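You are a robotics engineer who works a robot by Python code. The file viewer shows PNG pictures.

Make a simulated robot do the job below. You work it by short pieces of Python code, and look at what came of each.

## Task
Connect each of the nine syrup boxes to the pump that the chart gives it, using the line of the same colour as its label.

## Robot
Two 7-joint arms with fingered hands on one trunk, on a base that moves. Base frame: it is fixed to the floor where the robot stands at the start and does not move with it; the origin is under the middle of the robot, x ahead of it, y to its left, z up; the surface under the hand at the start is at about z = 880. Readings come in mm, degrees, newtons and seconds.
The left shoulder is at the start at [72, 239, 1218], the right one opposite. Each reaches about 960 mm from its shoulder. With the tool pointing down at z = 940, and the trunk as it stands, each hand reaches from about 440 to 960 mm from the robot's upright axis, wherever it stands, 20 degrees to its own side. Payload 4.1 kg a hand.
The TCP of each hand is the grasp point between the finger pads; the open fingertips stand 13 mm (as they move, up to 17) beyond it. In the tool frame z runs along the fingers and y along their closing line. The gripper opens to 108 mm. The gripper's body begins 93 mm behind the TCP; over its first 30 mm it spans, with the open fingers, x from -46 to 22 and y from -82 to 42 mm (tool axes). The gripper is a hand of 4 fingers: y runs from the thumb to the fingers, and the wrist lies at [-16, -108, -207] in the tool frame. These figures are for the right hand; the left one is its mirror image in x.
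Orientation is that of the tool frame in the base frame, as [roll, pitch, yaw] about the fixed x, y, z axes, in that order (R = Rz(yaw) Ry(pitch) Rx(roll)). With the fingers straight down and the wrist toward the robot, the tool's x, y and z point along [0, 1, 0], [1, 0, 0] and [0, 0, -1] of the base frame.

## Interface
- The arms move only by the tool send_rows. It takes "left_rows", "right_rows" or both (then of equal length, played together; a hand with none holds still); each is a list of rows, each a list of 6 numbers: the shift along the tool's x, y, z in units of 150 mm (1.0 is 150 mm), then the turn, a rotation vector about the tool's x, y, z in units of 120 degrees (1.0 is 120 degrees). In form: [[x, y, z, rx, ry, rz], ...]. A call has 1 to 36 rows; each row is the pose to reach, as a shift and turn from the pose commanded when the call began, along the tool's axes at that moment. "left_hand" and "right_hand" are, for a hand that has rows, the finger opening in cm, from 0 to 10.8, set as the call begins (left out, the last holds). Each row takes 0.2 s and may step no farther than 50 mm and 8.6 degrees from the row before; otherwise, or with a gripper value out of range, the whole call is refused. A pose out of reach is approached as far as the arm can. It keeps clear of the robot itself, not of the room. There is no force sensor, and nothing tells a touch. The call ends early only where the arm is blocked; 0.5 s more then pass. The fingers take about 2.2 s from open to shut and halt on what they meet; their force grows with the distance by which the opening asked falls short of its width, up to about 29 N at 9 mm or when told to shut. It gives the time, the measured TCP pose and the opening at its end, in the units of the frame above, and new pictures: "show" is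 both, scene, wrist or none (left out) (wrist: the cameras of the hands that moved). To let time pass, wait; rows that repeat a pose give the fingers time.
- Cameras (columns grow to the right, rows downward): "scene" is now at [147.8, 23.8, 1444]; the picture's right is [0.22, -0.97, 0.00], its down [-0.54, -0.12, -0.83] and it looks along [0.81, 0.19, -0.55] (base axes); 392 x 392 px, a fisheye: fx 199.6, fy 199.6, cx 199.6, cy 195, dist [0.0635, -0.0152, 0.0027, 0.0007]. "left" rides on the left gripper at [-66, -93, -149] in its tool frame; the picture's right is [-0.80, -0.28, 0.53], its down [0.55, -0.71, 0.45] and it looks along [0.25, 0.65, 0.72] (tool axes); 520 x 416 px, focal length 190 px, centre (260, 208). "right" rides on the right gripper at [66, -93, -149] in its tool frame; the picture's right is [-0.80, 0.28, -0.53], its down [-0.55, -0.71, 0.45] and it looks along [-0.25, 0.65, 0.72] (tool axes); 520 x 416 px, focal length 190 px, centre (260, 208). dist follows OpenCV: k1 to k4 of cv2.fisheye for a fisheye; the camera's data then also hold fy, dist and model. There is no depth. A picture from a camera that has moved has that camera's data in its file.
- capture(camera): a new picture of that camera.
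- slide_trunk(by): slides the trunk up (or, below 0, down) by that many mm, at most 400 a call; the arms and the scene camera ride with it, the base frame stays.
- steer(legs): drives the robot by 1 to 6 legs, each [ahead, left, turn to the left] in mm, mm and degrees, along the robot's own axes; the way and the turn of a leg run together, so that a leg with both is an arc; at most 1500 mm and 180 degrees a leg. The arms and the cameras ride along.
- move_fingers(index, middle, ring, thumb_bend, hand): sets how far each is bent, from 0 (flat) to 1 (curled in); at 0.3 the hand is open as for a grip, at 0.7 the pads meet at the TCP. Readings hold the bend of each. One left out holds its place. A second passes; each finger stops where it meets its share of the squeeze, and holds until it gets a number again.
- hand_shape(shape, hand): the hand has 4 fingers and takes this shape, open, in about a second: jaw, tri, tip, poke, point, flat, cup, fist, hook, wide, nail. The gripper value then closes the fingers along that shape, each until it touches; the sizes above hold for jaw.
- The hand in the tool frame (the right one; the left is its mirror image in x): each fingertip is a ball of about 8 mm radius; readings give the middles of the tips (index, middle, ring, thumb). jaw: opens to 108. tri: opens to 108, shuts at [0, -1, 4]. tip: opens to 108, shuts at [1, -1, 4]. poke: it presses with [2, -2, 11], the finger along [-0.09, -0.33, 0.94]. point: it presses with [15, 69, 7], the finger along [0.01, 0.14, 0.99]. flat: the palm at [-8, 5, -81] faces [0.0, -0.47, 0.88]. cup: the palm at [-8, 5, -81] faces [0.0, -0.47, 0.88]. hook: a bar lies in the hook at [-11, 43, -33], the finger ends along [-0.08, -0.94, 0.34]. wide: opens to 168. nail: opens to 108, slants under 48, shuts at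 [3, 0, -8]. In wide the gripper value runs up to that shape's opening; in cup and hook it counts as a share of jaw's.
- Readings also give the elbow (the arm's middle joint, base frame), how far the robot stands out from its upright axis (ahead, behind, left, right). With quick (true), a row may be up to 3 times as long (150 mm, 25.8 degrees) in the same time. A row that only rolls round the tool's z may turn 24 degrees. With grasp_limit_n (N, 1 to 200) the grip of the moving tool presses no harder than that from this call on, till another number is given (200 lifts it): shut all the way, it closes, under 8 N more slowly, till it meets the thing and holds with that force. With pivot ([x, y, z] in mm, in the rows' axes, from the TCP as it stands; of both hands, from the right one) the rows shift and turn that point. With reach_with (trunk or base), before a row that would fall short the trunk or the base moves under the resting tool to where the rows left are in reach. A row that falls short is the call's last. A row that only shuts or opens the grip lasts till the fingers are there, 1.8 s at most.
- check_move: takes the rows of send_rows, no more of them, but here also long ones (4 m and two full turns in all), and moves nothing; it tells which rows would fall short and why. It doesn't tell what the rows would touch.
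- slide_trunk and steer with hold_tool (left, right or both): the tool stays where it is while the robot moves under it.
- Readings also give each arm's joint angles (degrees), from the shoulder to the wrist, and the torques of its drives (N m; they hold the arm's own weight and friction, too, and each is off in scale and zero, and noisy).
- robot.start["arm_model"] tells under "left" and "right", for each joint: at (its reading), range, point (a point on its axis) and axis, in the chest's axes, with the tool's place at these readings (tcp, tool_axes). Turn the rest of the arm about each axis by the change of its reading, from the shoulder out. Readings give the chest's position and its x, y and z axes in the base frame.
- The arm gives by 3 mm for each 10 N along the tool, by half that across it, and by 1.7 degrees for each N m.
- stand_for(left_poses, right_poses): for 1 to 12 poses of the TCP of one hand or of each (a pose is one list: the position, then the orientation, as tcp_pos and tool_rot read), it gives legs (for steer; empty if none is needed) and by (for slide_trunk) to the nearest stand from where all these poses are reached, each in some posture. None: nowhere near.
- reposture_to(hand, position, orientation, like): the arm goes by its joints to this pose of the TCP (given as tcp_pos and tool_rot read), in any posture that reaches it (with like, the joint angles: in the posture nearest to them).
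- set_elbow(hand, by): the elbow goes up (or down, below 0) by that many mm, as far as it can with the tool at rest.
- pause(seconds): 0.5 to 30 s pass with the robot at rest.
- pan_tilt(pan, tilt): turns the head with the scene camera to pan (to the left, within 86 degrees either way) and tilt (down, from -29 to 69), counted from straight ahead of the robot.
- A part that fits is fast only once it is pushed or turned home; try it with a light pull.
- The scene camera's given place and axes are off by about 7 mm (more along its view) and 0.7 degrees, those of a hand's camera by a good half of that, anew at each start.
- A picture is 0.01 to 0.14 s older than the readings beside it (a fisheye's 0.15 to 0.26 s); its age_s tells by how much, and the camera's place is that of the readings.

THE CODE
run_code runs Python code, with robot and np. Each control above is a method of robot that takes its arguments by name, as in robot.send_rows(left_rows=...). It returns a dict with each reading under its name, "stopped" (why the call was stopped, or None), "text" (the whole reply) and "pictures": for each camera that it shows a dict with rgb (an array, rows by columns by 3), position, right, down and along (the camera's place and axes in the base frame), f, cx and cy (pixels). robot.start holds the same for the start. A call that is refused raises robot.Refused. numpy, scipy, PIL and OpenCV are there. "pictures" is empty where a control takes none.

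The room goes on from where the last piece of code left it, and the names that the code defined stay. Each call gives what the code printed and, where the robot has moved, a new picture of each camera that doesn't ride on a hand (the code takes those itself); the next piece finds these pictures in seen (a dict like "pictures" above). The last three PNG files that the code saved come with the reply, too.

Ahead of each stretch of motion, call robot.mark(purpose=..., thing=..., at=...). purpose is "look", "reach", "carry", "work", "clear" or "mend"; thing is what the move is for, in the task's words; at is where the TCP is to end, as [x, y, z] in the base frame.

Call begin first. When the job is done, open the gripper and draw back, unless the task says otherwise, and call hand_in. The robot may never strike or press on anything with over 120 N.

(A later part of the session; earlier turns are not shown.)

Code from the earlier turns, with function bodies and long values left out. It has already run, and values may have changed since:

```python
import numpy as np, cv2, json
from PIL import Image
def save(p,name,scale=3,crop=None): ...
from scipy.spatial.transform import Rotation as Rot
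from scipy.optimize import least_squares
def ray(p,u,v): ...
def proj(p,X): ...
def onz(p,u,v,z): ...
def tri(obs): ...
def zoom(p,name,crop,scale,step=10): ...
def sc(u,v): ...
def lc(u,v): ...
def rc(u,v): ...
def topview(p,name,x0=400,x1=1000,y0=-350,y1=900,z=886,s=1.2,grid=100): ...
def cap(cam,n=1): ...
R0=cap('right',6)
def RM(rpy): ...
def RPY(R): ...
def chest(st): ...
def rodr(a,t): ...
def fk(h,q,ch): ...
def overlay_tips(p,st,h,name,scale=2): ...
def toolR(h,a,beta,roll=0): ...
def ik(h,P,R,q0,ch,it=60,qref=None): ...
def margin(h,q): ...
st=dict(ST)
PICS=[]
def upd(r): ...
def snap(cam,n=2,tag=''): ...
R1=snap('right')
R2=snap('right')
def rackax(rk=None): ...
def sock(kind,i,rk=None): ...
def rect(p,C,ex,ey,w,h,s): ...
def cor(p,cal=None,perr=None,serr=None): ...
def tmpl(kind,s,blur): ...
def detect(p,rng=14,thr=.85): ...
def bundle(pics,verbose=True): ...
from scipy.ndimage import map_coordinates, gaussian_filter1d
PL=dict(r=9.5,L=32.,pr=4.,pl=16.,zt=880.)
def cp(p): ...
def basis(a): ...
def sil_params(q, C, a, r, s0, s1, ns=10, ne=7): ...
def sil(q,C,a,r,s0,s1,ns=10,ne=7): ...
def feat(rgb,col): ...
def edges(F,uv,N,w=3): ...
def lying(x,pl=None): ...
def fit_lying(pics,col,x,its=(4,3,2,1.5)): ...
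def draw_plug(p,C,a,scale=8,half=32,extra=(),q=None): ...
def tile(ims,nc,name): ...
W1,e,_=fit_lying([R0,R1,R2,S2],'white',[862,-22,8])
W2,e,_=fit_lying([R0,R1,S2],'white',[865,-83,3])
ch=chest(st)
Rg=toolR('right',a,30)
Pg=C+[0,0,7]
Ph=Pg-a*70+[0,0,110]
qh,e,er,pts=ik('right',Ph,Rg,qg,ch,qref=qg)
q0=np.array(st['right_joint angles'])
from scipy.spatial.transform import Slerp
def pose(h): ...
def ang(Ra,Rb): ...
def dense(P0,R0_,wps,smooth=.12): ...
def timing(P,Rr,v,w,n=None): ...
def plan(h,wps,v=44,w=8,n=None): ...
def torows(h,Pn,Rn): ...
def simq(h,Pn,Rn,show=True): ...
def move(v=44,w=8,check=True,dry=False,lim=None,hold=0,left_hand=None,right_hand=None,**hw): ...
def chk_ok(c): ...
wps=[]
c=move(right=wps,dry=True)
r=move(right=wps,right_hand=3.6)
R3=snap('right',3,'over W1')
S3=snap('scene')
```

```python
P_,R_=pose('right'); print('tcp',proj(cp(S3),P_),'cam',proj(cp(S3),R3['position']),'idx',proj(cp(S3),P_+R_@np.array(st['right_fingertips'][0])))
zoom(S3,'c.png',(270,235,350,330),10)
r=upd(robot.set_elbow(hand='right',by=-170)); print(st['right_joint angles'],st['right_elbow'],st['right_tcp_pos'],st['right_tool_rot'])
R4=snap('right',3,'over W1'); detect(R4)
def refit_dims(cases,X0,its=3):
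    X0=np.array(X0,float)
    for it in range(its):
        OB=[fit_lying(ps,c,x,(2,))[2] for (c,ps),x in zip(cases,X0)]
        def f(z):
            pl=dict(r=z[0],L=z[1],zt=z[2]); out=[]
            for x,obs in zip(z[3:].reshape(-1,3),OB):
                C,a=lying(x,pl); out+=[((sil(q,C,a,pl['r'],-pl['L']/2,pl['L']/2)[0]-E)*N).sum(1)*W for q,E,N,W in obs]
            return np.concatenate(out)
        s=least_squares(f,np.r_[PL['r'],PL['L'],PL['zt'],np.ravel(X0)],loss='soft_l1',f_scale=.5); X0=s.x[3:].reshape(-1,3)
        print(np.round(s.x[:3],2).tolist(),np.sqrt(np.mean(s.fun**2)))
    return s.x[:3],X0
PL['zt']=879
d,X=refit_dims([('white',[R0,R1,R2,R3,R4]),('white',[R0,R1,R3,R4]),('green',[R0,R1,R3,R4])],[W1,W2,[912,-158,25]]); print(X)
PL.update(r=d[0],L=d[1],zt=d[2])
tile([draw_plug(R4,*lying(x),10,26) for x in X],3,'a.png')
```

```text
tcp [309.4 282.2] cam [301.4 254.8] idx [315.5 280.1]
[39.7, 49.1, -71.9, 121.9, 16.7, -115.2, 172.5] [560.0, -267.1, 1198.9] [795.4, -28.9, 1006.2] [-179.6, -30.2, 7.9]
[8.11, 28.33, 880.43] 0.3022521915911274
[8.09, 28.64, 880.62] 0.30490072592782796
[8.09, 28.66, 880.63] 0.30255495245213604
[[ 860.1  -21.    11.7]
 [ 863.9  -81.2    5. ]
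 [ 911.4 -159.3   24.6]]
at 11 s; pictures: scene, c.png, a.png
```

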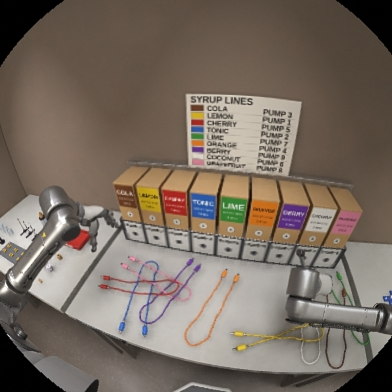

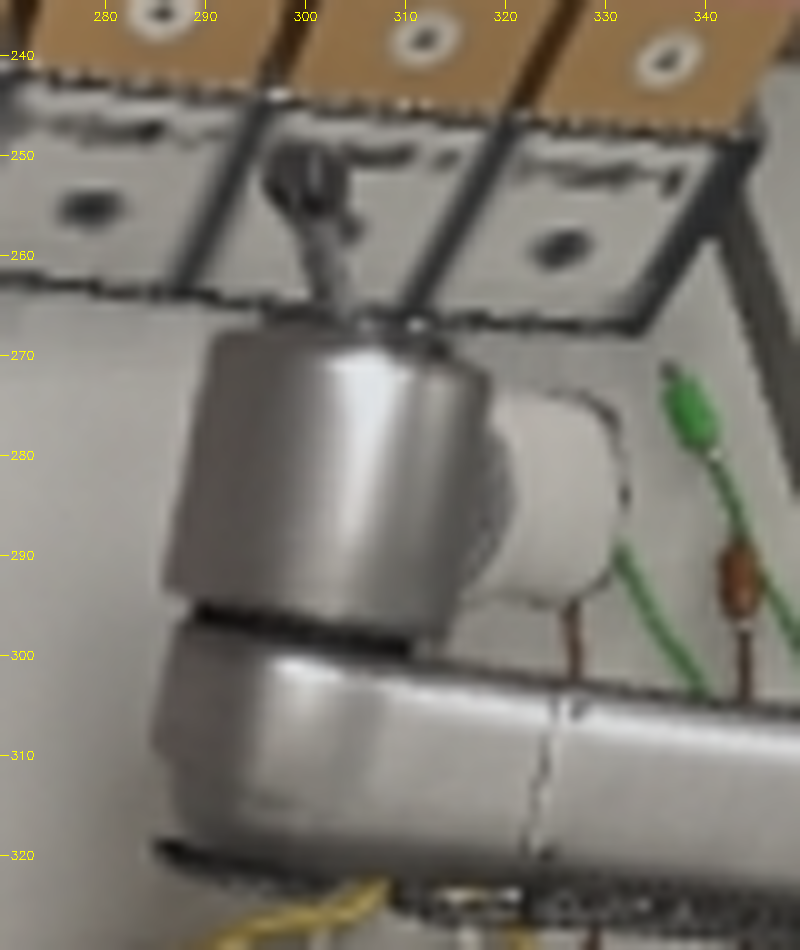

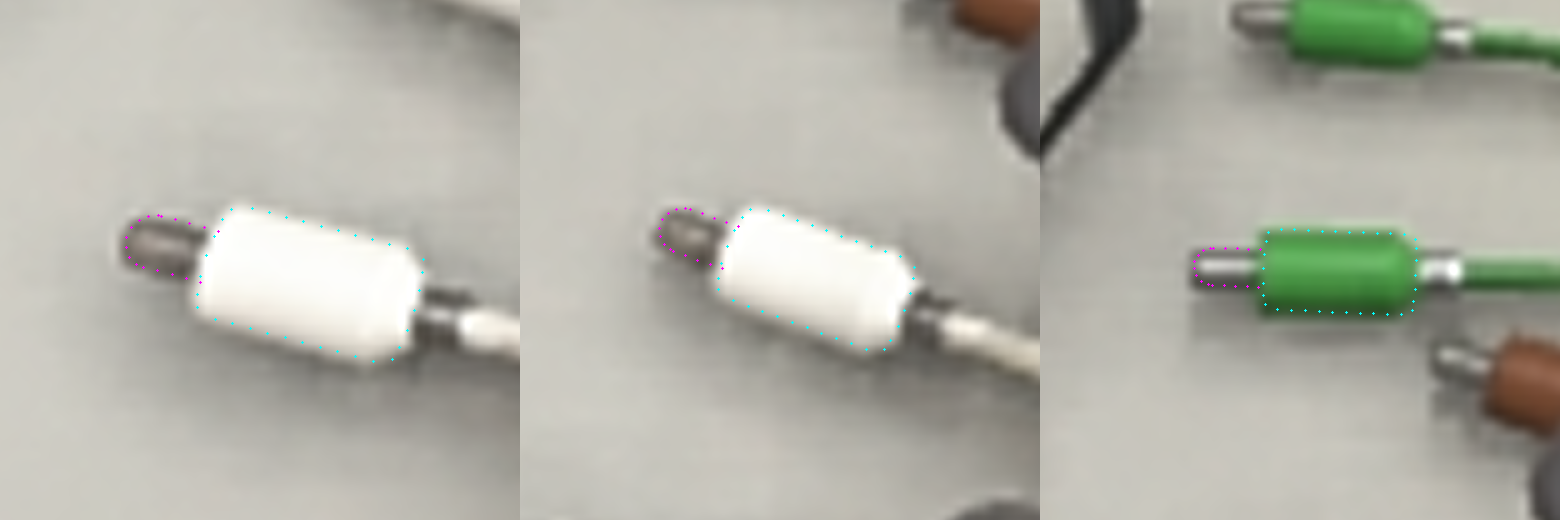

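```python
PL.update(r=8.3,L=29.,zt=880.3)
BETA=28.; GA=3.8; GH=-6.7; GROLL=-7
def gt(h,beta=None):
    b=np.radians(BETA if beta is None else beta); s=1 if h=='right' else -1
    at=np.array([s*np.cos(b),0,np.sin(b)]); ut=np.array([s*np.sin(b),0,-np.cos(b)]); return at,ut
def grasp_pose(h,x,ga=None,gh=None,roll=None):
    C,a=lying(x); R=toolR(h,a,BETA,GROLL if roll is None else roll); at,ut=gt(h)
    return C-R@((GA if ga is None else ga)*at+(GH if gh is None else gh)*ut),R
W1=fit_lying([R3,R4],'white',X[0])[0]; print(W1)
Pg,Rg=grasp_pose('right',W1); C,a=lying(W1); Pp=Pg+[0,0,40]-a*14
ch=chest(st); qp,e,er,pts=ik('right',Pp,Rg,[14,-2,-10,82,-43,-80,116],ch); print(Pg,qp,pts[3])
q0=np.array(st['right_joint angles'])
for t in np.linspace(0,1,7):
    p,R,pts,_=fk('right',q0+(qp-q0)*t,ch); print(p,'cam',p+R@[66,-93,-149],pts[3])
move(right=[(Pp,Rg),(Pg,Rg)],dry=True)
def tipzoom(p,h,name=None,scale=10,half=45):
    q=cp(p); s_=p['st']; P=np.array(s_[h+'_tcp_pos']);R=RM(s_[h+'_tool_rot']); c=proj(q,P); x0,y0=int(c[0]-half),int(c[1]-half)
    M=np.array([[scale,0,(.5-x0)*scale-.5],[0,scale,(.5-y0)*scale-.5]],float)
    im=cv2.warpAffine(p['rgb'],M,(2*half*scale,2*half*scale),flags=cv2.INTER_CUBIC)
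    for k in (0,1,3):
        T=P+R@np.array(s_[h+'_fingertips'][k]); d,e1,e2=basis(T-q['position'])
        for t in np.linspace(0,6.28,24): cv2.circle(im,tuple(np.round(M@np.r_[proj(q,T+8*(np.cos(t)*e1+np.sin(t)*e2)),1]).astype(int).tolist()),1,(0,255,0),-1)
    if name: Image.fromarray(im).save(name)
    return im
tipzoom(R4,'right','a.png');
```

```text
[860.  -20.9  11.8]
[856.1 -20.9 895.3] [ 11.8  -2.6 -13.2  89.3 -48.4 -84.4 108.1] [ 396.5  -13.4 1017.1]
[ 793.4  -30.9 1009.2] cam [ 762.2   57.6 1171.7] [ 561.9 -266.2 1198. ]
[ 827.7   25.  1021.1] cam [ 776.    93.6 1187.9] [ 550.6 -228.4 1150.9]
[ 855.5   54.2 1033.7] cam [ 788.5  112.1 1199.2] [ 530.7 -188.2 1108.8]
[ 875.2   57.  1036.8] cam [ 800.5  115.6 1198.6] [ 503.5 -146.2 1073.4]
[ 882.8   38.7 1022.5] cam [ 810.3  108.5 1180.9] [ 470.9 -102.7 1045.8]
[873.4   8.3 988. ] cam [ 814.6   96.  1143.2] [ 434.6  -58.3 1026.8]
[842.4 -23.8 935.3] cam [ 808.    83.6 1085.3] [ 396.5  -13.4 1017.1]
5 rows every row is in reach
right fingertips at the last pose, as now bent (base frame): [[869.0, -47.0, 900.0], [852.0, -51.0, 892.0], [800.0, -21.0, 935.0], [848.0, 1.0, 889.0]]
0 [805.3 -27.8 991.3] [  26.5   37.2  -54.6  113.4   -1.5 -114.   151.1] 5 1 elbow [ 507.4 -226.  1111.7]
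3 [852.3 -21.7 906. ] [ 14.4   7.9 -25.5  85.1 -37.7 -89.1 120.7] 0 0 elbow [ 423.2  -72.3 1023.2]
4 [856.1 -20.9 895.3] [ 13.8   3.8 -20.6  82.  -42.1 -84.5 118.6] 0 0 elbow [ 415.5  -48.7 1020.3]
at 11 s; pictures: scene, a.png
```

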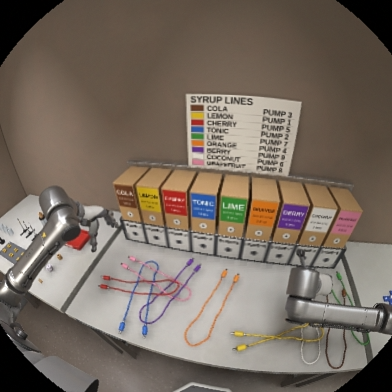

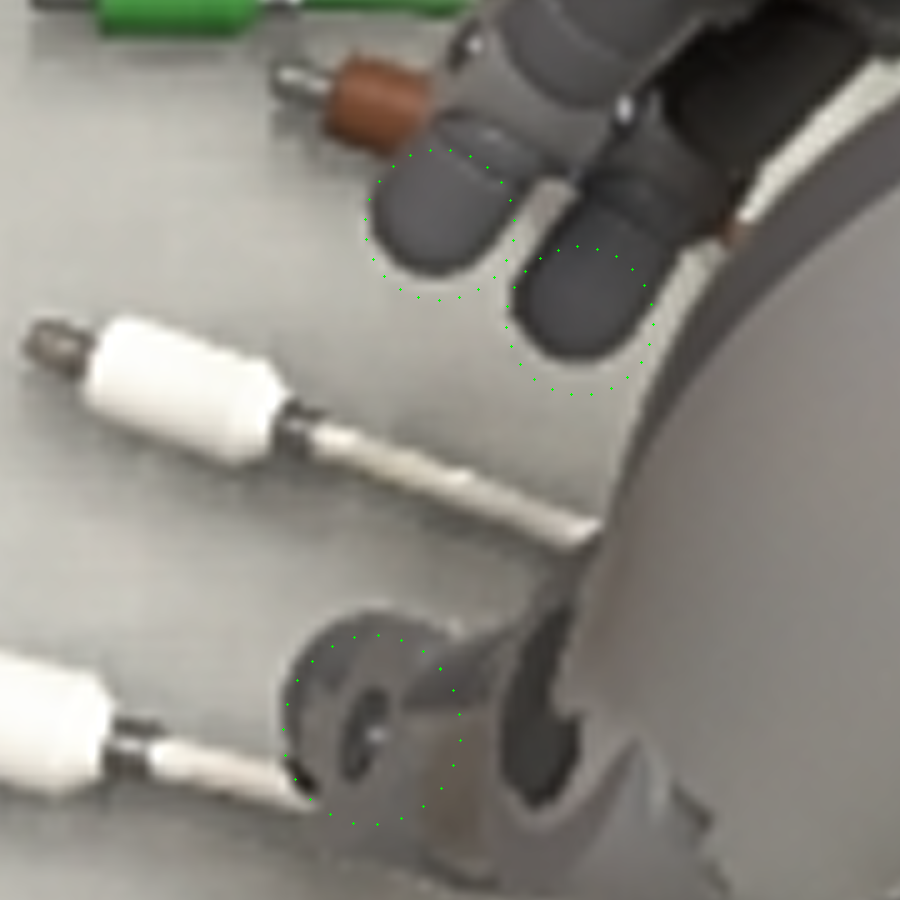

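```python
Pp=Pg+[0,0,30]-a*8
r=move(right=[(Pp,Rg)],right_hand=3.0,v=35)
R5=snap('right',3,'pre W1'); print(detect(R5).keys())
bundle(PICS)
for ps in ([R3],[R4],[R5],[R3,R4,R5]): print(fit_lying(ps,'white',W1)[:2])
d,X=refit_dims([('white',[R0,R1,R2,R3,R4,R5]),('white',[R0,R1,R3,R4]),('green',[R0,R1,R3,R4])],X)
tipzoom(R5,'right','a.png'); save(R5,'b.png',2); print(st['right_fingertips'])
```

```text
right at [846.3 -25.8 926. ] off [-2.  -3.2  0.7] 0.9 deg open 29.7 q [  34   37  -67   98    2 -106  157] elbow z 1131.3
dict_keys([('P', 8), ('P', 9), ('B', 8), ('B', 9)])
{'x': 924.43, 'y': 303.0, 'zp': 939.11, 'zb': 1059.21, 'yaw': 7.64, 'pitch': 111.97, 'db': 0.84} sd [1.22, 1.01, 2.07, 2.05, 0.1, 0.1, 0.2]
left [5.51, 0.43, -2.88, -0.02, -0.13, 0.28] sd [1.67, 1.28, 1.88, 0.14, 0.09, 0.09]
right [0.97, -3.81, -1.56, -0.03, -0.24, -0.09] sd [0.99, 1.11, 1.94, 0.07, 0.08, 0.1]
scene [6.71, 3.8, 8.16, 0.04, -0.41, 0.47] sd [1.63, 2.38, 1.7, 0.14, 0.11, 0.07]
0 scene start 18 rms 0.07 [0.02, -0.01, -0.01, 0.01, 0.0, -0.02]
1 left start 8 rms 0.03 [0.07, 0.02, -0.02, -0.01, 0.03, 0.02]
2 right start 16 rms 0.04 [0.06, -0.02, 0.02, 0.06, 0.03, -0.01]
3 left  10 rms 0.07 [-0.1, 0.12, -0.2, -0.01, -0.02, -0.0]
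4 right  18 rms 0.04 [-0.03, 0.03, 0.06, -0.03, -0.01, -0.02]
5 scene  17 rms 0.07 [0.04, -0.02, -0.09, 0.01, 0.03, 0.03]
6 left  8 rms 0.06 [0.09, -0.13, 0.18, 0.02, -0.01, -0.01]
7 right  16 rms 0.05 [-0.03, -0.02, -0.01, 0.01, -0.01, 0.04]
8 scene  18 rms 0.04 [-0.03, 0.02, 0.04, -0.01, -0.01, -0.0]
9 right over W1 5 rms 0.09 [0.02, -0.02, -0.42, 0.02, -0.05, -0.02]
10 scene  17 rms 0.05 [-0.01, 0.02, 0.09, -0.0, -0.02, -0.01]
12 right over W1 5 rms 0.07 [0.35, 0.06, 0.22, -0.07, 0.11, 0.03]
13 right pre W1 4 rms 0.07 [-0.36, -0.07, 0.06, 0.01, -0.06, -0.02]
(array([859.6, -21.4,  11.6]), np.float64(0.2240755534754773))
(array([859.4, -21.4,  11.8]), np.float64(0.25704281021904507))
(array([859.6, -21.7,  15. ]), np.float64(0.37970682405197204))
(array([859.5, -21.5,  12.4]), np.float64(0.29577082615325295))
[8.19, 28.64, 881.36] 0.3187932986896521
[8.17, 28.69, 881.46] 0.3088331470474455
[8.17, 28.68, 881.47] 0.3099702962925552
[[8.8, 21.8, 5.3], [-10.9, 22.9, 5.5], [-27.0, -7.1, -60.3], [-1.5, -22.7, 2.8]]
at 12 s; pictures: scene, a.png, b.png
```

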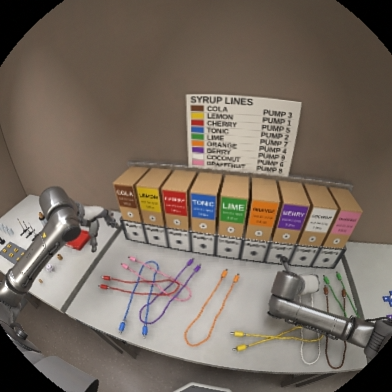

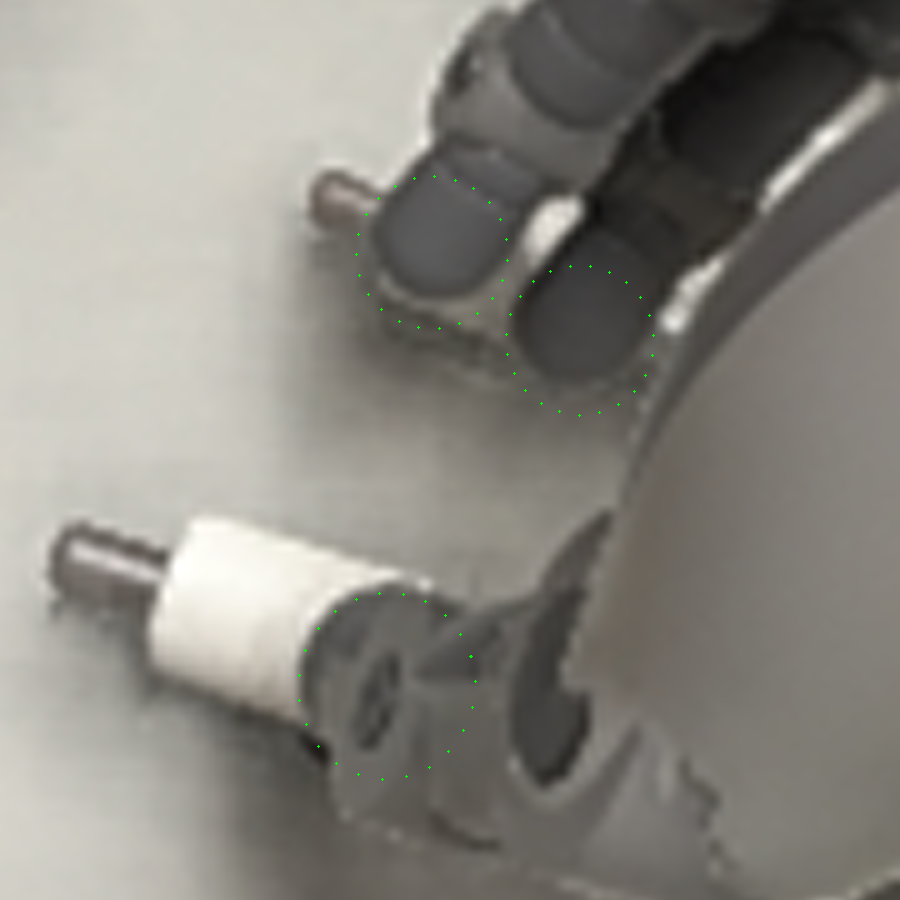

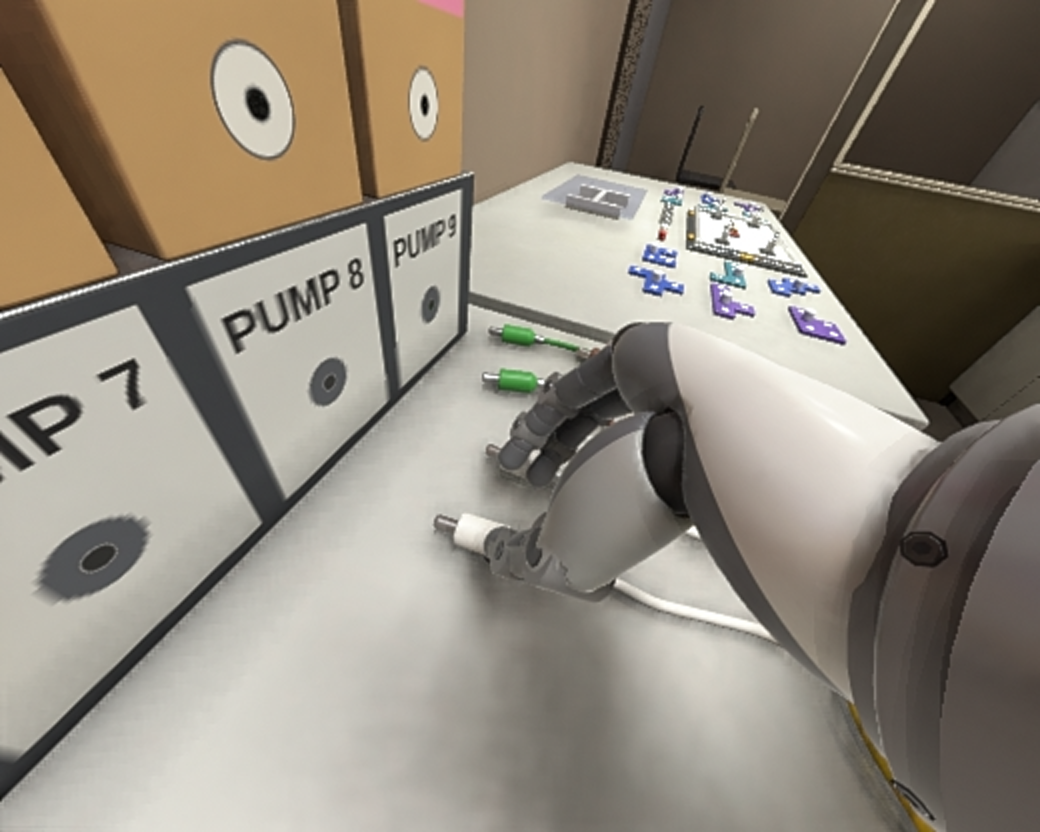

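```python
PL.update(r=8.3,L=29.,zt=881.2)
W1=fit_lying([R3,R4,R5],'white',W1)[0]; W1[2]=12; print(W1)
Pg,Rg=grasp_pose('right',W1); print(Pg)
r=move(right=[(Pg,Rg)],v=14)
R6=snap('right',2,'at W1'); detect(R6)
tile([tipzoom(R6,'right',scale=8),draw_plug(R6,*lying(W1),8,45)],2,'a.png')
P_,R_=pose('right'); print([P_+R_@np.array(t) for t in st['right_fingertips']])
```

```text
[859.2 -21.2  12. ]
[855.3 -21.2 896.2]
right at [855.8 -19.1 896.7] off [0.5 2.1 0.5] 0.1 deg open 29.7 q [  30   33  -62   91   -4 -101  153] elbow z 1104.6
[array([870.3, -38.2, 898.8]), array([853.9, -44. , 889.6]), array([802.4, -18.2, 936.2]), array([851.2,   2.6, 890.8])]
at 14 s; pictures: scene, a.png
```

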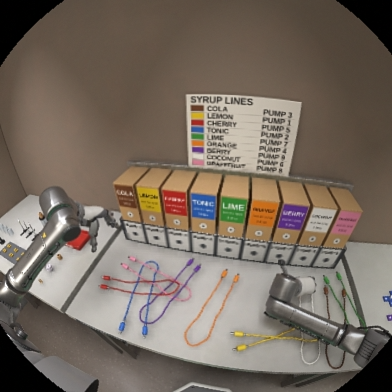

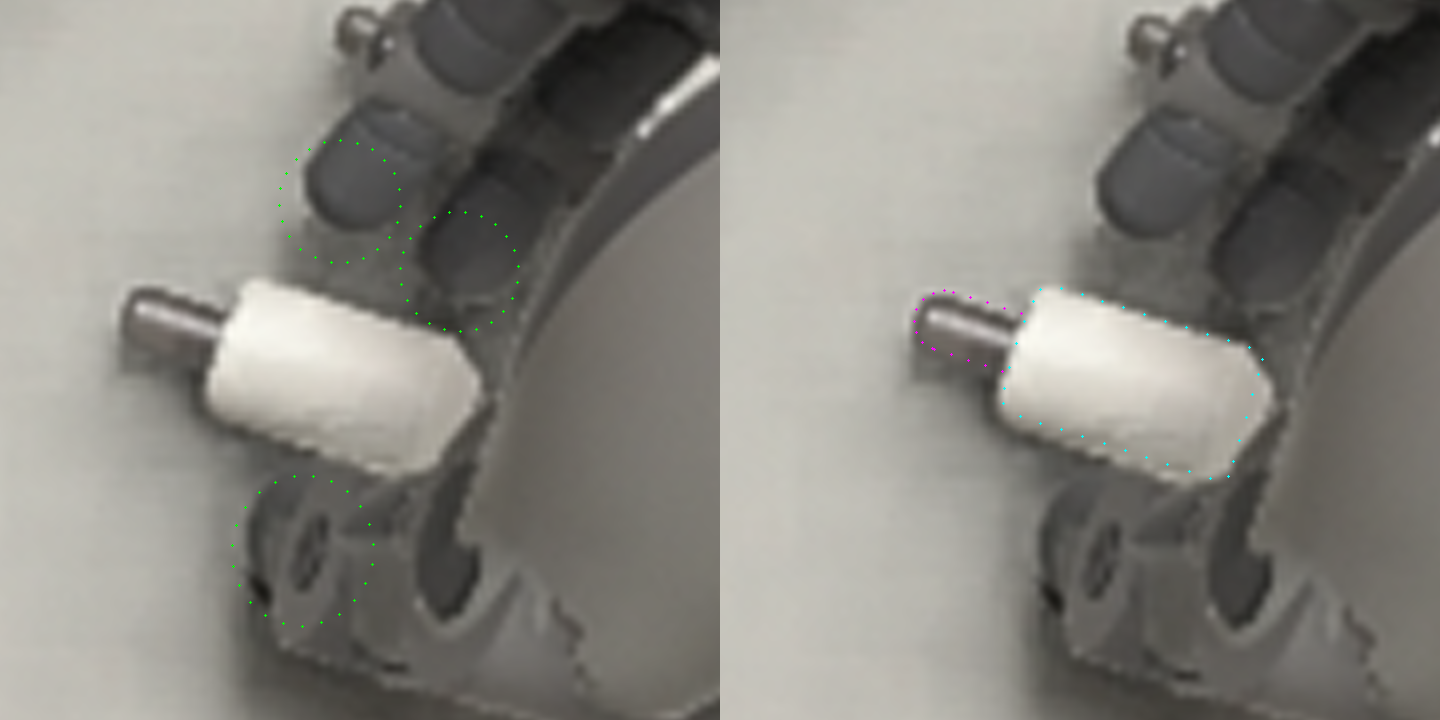

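```python
np.set_printoptions(precision=2,suppress=True,linewidth=170)
for p in PICS:
    if p['cam']=='scene': continue
    h=p['cam']; P=np.array(p['st'][h+'_tcp_pos']);R=RM(p['st'][h+'_tool_rot'])
    M=np.stack([p['right'],p['down'],p['along']],1)
    print(p['id'],h,R.T@(p['position']-P),np.round(R.T@M,4).T.ravel().tolist())
```

```text
1 left [ -65.56  -91.26 -150.03] [-0.7973, -0.2829, 0.5332, 0.5495, -0.7057, 0.4473, 0.2498, 0.6497, 0.7181]
2 right [  63.96  -94.4  -149.49] [-0.797, 0.2838, -0.5333, -0.5495, -0.7075, 0.4446, -0.2512, 0.6473, 0.7197]
3 left [ -66.86  -91.02 -149.07] [-0.7977, -0.2837, 0.5322, 0.5498, -0.7048, 0.4482, 0.2479, 0.6502, 0.7182]
4 right [  63.6   -94.16 -149.44] [-0.797, 0.2833, -0.5336, -0.5497, -0.7063, 0.446, -0.2505, 0.6487, 0.7187]
6 left [ -66.44  -93.1  -148.67] [-0.7961, -0.2833, 0.5348, 0.5508, -0.7052, 0.4464, 0.2507, 0.65, 0.7174]
7 right [  64.03  -94.38 -149.12] [-0.7969, 0.2826, -0.5339, -0.55, -0.7051, 0.4478, -0.2499, 0.6505, 0.7172]
9 right [  66.06  -91.03 -147.7 ] [-0.796, 0.2832, -0.5349, -0.5506, -0.7058, 0.4456, -0.2513, 0.6494, 0.7178]
11 left [ -66.77  -90.61 -149.45] [-0.7965, -0.2844, 0.5335, 0.5511, -0.7046, 0.447, 0.2488, 0.6501, 0.718]
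12 right [  65.63  -91.3  -149.65] [-0.7962, 0.2858, -0.5332, -0.5521, -0.7036, 0.4472, -0.2475, 0.6505, 0.7181]
13 right [  64.54  -91.44 -149.43] [-0.7974, 0.2855, -0.5316, -0.5501, -0.7061, 0.4459, -0.2481, 0.648, 0.7202]
14 right [  64.01  -90.33 -149.79] [-0.7981, 0.2832, -0.5318, -0.5489, -0.7053, 0.4484, -0.2483, 0.6499, 0.7184]
at 14 s; pictures: none, as the robot has not moved
```

```python
def orth(M): U,_,Vt=np.linalg.svd(M); return U@Vt
Mr=orth(np.array([[-0.797,0.2837,-0.533],[-0.550,-0.7056,0.4466],[-0.2497,0.6492,0.7186]]).T)
Ml=orth(np.array([[-0.797,-0.2837,0.533],[0.550,-0.7056,0.4466],[0.2497,0.6492,0.7186]]).T)
MOUNT=dict(right=(np.array([66,-93,-149.]),Mr),left=(np.array([-66,-93,-149.]),Ml))
def picpose(p):
    t,Mm=MOUNT[p['cam']]; R=orth(np.stack([p['right'],p['down'],p['along']],1))@Mm.T
    return p['position']-R@t,R
POSE={}
def pose(h):
    if h not in POSE: POSE[h]=picpose(robot.capture(camera=h)['pictures'][h])
    return POSE[h]
def upd(r):
    POSE.clear()
    for k,v in r.items():
        if k not in('pictures','text'): st[k]=v
    if r.get('stopped'): print('STOPPED:',r['stopped'])
    return r
def tipzoom(p,h=None,name=None,scale=10,half=45,im=None,M=None):
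    h=p['cam']; q=cp(p); s_=p['st']; P,R=picpose(p); c=proj(q,P); x0,y0=int(c[0]-half),int(c[1]-half)
    M=np.array([[scale,0,(.5-x0)*scale-.5],[0,scale,(.5-y0)*scale-.5]],float)
    im=cv2.warpAffine(p['rgb'],M,(2*half*scale,2*half*scale),flags=cv2.INTER_CUBIC)
    for k in (0,1,3):
        T=P+R@np.array(s_[h+'_fingertips'][k]); d,e1,e2=basis(T-q['position'])
        for t in np.linspace(0,6.28,24): cv2.circle(im,tuple(np.round(M@np.r_[proj(q,T+8*(np.cos(t)*e1+np.sin(t)*e2)),1]).astype(int).tolist()),1,(0,255,0),-1)
    if name: Image.fromarray(im).save(name)
    return im
for p in [R3,R4,R5,R6]: print(picpose(p)[0],p['st']['right_tcp_pos'])
print(Ph,Pp,Pg)
# side view of the plug, rectified in the plane through its axis facing the camera
def plugrect(p,C,a,s=14,w=70,h=30):
    q=cp(p); d=C-q['position']; e=np.cross(d,a); e/=np.linalg.norm(e)
    im=rect(q,C,a,e,w,h,s)
    for x in range(-30,31,5):
        X=int((x+w/2)*s); cv2.line(im,(X,0),(X,10),(255,0,0),1); cv2.putText(im,str(x),(X-8,22),0,.4,(255,0,0),1)
    for y in range(-10,11,2):
        Y=int((y+h/2)*s); cv2.line(im,(0,Y),(10,Y),(255,0,0),1); cv2.putText(im,str(y),(12,Y+4),0,.4,(255,0,0),1)
    return im
tile([plugrect(R6,*lying(W1)),plugrect(R5,*lying(X[2]))],1,'a.png'); tipzoom(R6,name='b.png',scale=8);
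```

```text
[ 794.    -31.32 1005.87] [793.4, -29.4, 1007.0]
[ 795.28  -30.97 1006.78] [795.4, -28.9, 1006.2]
[845.46 -27.36 925.77] [846.3, -25.8, 926.0]
[854.57 -22.23 896.91] [855.8, -19.1, 896.7]
[ 792.68  -28.85 1006.6 ] [848.28 -22.56 925.25] [855.28 -21.17 896.15]
at 14 s; pictures: a.png, b.png
```

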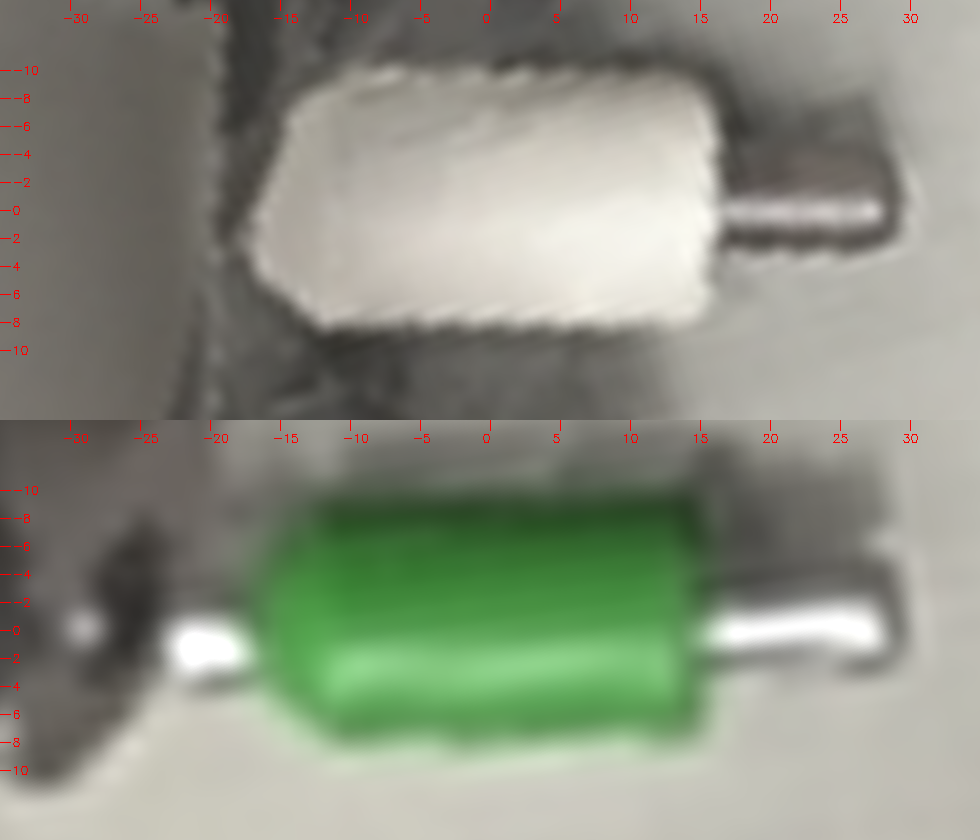

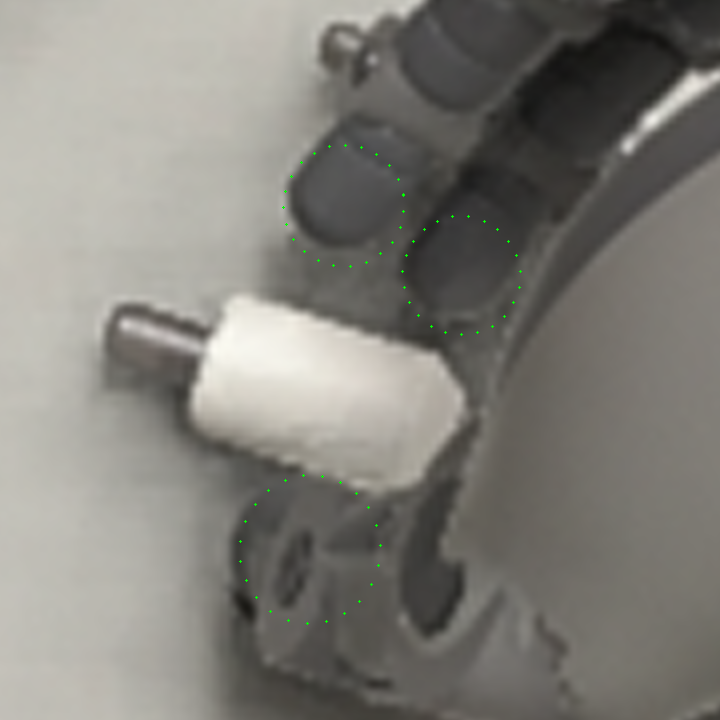

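```python
PL.update(r=8.8,L=26.5,zt=880.7,pr=4.,pl=14.4)
C,a=lying(W1); W1[:2]+=1.75*a[:2]; GA=4.3
Pg,Rg=grasp_pose('right',W1); print(Pg)
r=move(right=[(Pg,Rg)],v=14)
def grip(h,cm,lim=None):
    kw={h+'_rows':[[0]*6],h+'_hand':cm}
    if lim: kw['grasp_limit_n']=lim
    r=upd(robot.send_rows(**kw)); print(h,'opening',st[h+'_opening'],'tips',st[h+'_fingertips'],'t',st['time_s']); return r
r=grip('right',0)
R7=snap('right',2,'grip W1')
tipzoom(R7,name='b.png',scale=10);print(pose('right')[0])
```

```text
[856.5  -20.91 896.15]
Traceback (most recent call last):
  File "code12", line 40, in move
    pl={h:plan(h,wps,v,w) for h,wps in hw.items()}; n=max(len(p[0]) for p in pl.values())
          ~~~~^^^^^^^^^^^
  File "code12", line 29, in plan
    P0,Rr=pose(h); return timing(*dense(P0,Rr,wps),v,w,n)
          ~~~~^^^
  File "code20", line 11, in pose
    if h not in POSE: POSE[h]=picpose(robot.capture(camera=h)['pictures'][h])
                              ~~~~~~~^^^^^^^^^^^^^^^^^^^^^^^^^^^^^^^^^^^^^^^^
  File "code20", line 7, in picpose
    t,Mm=MOUNT[p['cam']]; R=orth(np.stack([p['right'],p['down'],p['along']],1))@Mm.T
               ~^^^^^^^
KeyError: 'cam'
at 14 s; pictures: none, as the robot has not moved
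```

```python
def pose(h):
    if h not in POSE:
        p=dict(robot.capture(camera=h)['pictures'][h]); p['cam']=h; POSE[h]=picpose(p)
    return POSE[h]
r=move(right=[(Pg,Rg)],v=14)
def grip(h,cm,lim=None):
    kw={h+'_rows':[[0]*6],h+'_hand':cm}
    if lim: kw['grasp_limit_n']=lim
    r=upd(robot.send_rows(**kw)); print(h,'opening',st[h+'_opening'],'tips',st[h+'_fingertips'],'t',st['time_s']); return r
r=grip('right',0)
R7=snap('right',2,'grip W1')
tipzoom(R7,name='b.png',scale=10);print(pose('right')[0])
```

```text
right at [857.58 -20.68 895.49] off [ 1.08  0.23 -0.66] 0.5 deg open 29.7 q [  30   33  -63   91   -4 -101  152] elbow z 1107.3
right opening 7.5 tips [[9.6, 8.7, 4.3], [-12.2, 12.8, 5.1], [-26.0, -7.4, -65.7], [0.8, -11.5, 1.7]] t 15.7
[856.23 -20.16 898.23]
at 16 s; pictures: scene, b.png
```

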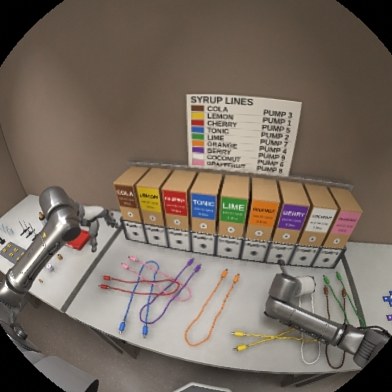

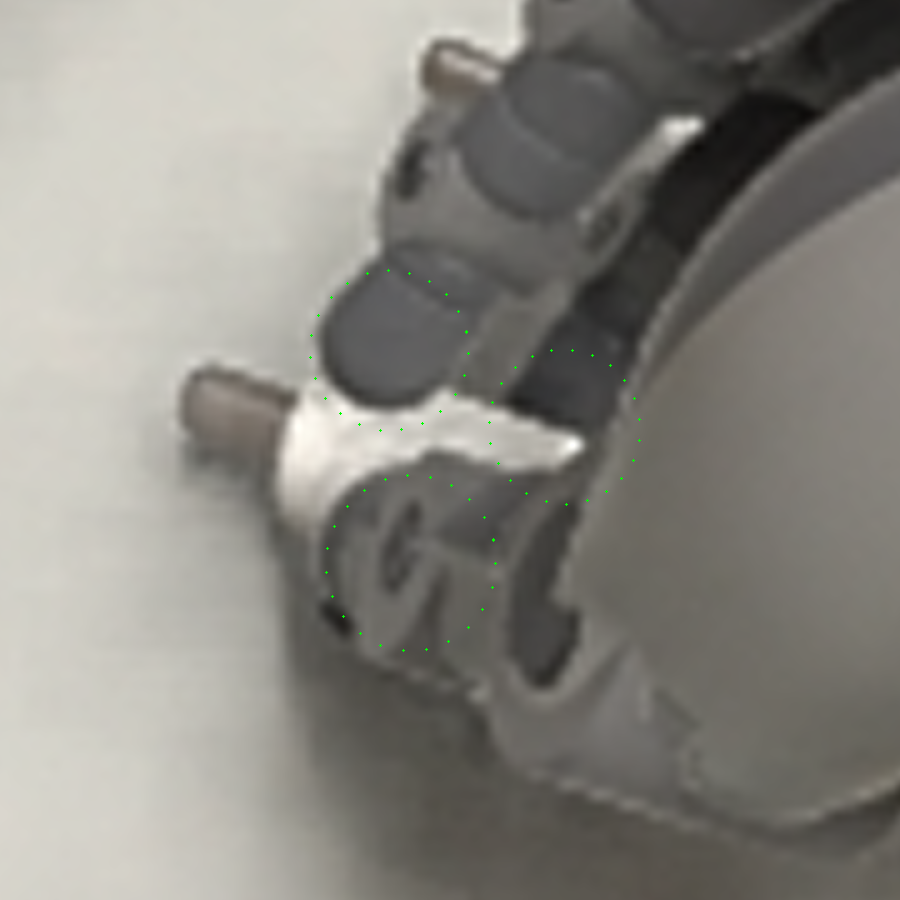

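```python
robot.mark(purpose='mend',thing='white coconut line, first connector',at=(Pg-[0,0,3]).tolist())
r=grip('right',3.0); print(pose('right')[0])
R8=snap('right',2,'reopen W1'); detect(R8)
P_,R_=pose('right')
r=move(right=[(P_-[0,0,4.5],R_)],v=14)
R9=snap('right',2,'lower W1'); detect(R9); print(st['right_fingertips'],st['right_joint torques'],R8['st']['right_joint torques'])
tile([tipzoom(R8,scale=8),tipzoom(R9,scale=8)],2,'a.png')
P_,R_=pose('right'); print([P_+R_@np.array(t) for t in st['right_fingertips']])
```

```text
right opening 30.3 tips [[9.9, 22.8, 4.4], [-9.7, 24.6, 3.6], [-26.7, -8.0, -59.9], [-1.4, -22.9, 3.0]] t 17.3
[856.7  -20.88 896.63]
right at [856.31 -19.97 894.91] off [-0.39  0.92  2.78] 0.4 deg open 31.1 q [  30   32  -62   91   -4 -100  152] elbow z 1106.1
[[9.9, 22.8, 4.4], [-10.4, 22.7, 4.2], [-26.7, -8.0, -59.9], [-0.8, -22.0, 2.0]] [8.6, 4.35, 2.81, 1.51, 0.31, -0.31, -0.36] [11.62, 4.78, 3.91, 3.3, -0.92, -0.54, -0.09]
[array([871.73, -39.64, 898.41]), array([854.41, -44.52, 889.02]), array([802.9 , -18.82, 933.78]), array([851.88,   1.17, 890.19])]
at 18 s; pictures: scene, a.png
```

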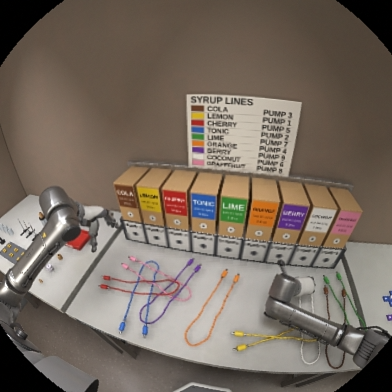

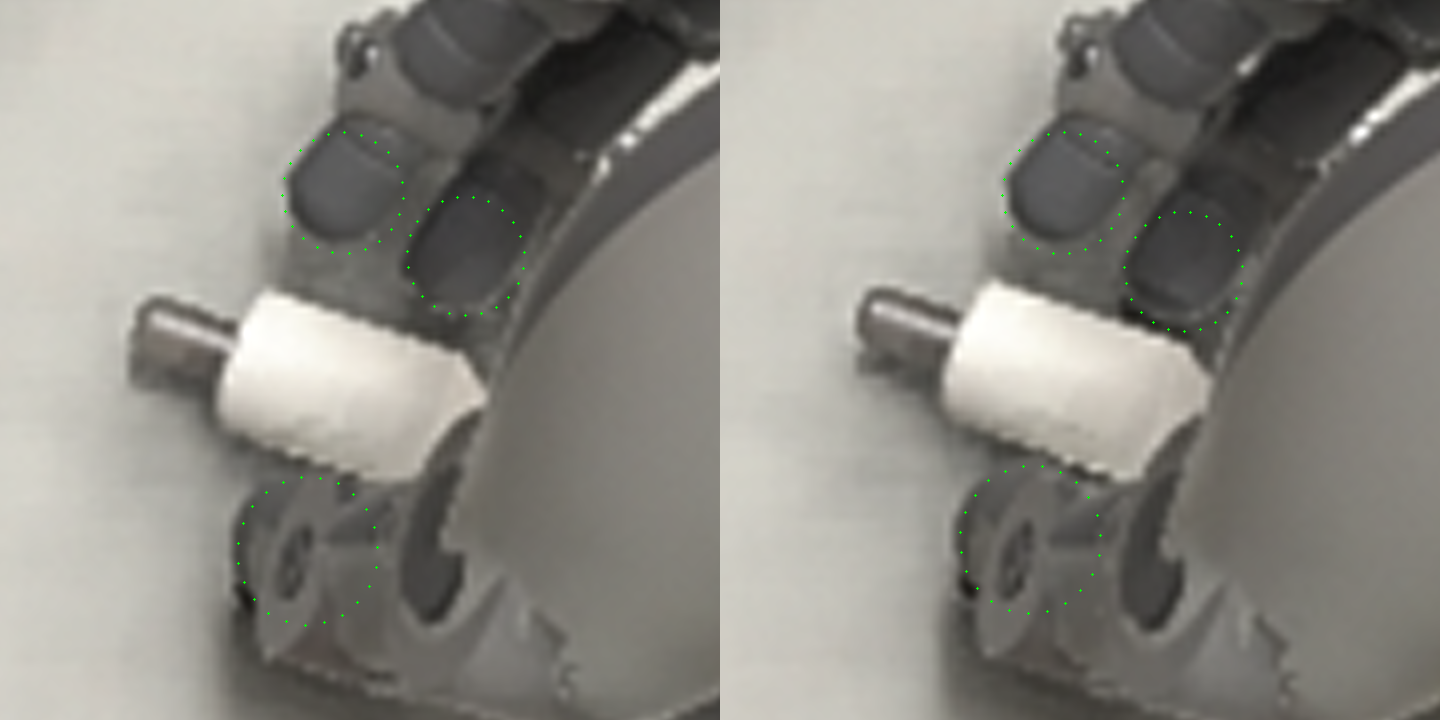

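```python
P_,R_=pose('right'); C,a=lying(W1)
BETA=33.
Rg=toolR('right',a,BETA,0)
r=move(right=[(P_+[0,0,45]-a*8,Rg)],v=30)
r=upd(robot.hand_shape(shape='tip',hand='right')); print(st['right_fingertips'],st['right_bend'])
P_,R_=pose('right')
r=move(right=[(P_-[0,0,12],Rg)],right_hand=3.0,v=8,hold=6); print(st['right_fingertips'],st['right_bend'])
R10=snap('right',3,'tip over W1'); detect(R10); S4=snap('scene')
tipzoom(R10,name='a.png',scale=9,half=55); save(R10,'b.png',2)
```

```text
right at [848.54 -22.76 935.43] off [ 0.05 -1.13 -4.48] 0.3 deg open 29.0 q [  25   34  -54  101   -6 -100  150] elbow z 1095.2
[[0.9, 62.1, 3.2], [-9.6, -3.9, -47.8], [-26.7, -8.0, -59.9], [-7.1, -60.3, 2.4]] [0.3, 0.91, 0.95, 0.26]
right at [849.45 -21.46 923.44] off [ 1.07  0.93 -0.2 ] 0.3 deg open 28.3 q [ 24  34 -54  99  -7 -98 151] elbow z 1093.0
[[-0.2, 22.4, 4.2], [-10.0, -4.3, -50.5], [-26.7, -8.0, -59.9], [-0.6, -23.2, 3.1]] [0.59, 0.93, 0.95, 0.59]
at 22 s; pictures: scene, a.png, b.png
```

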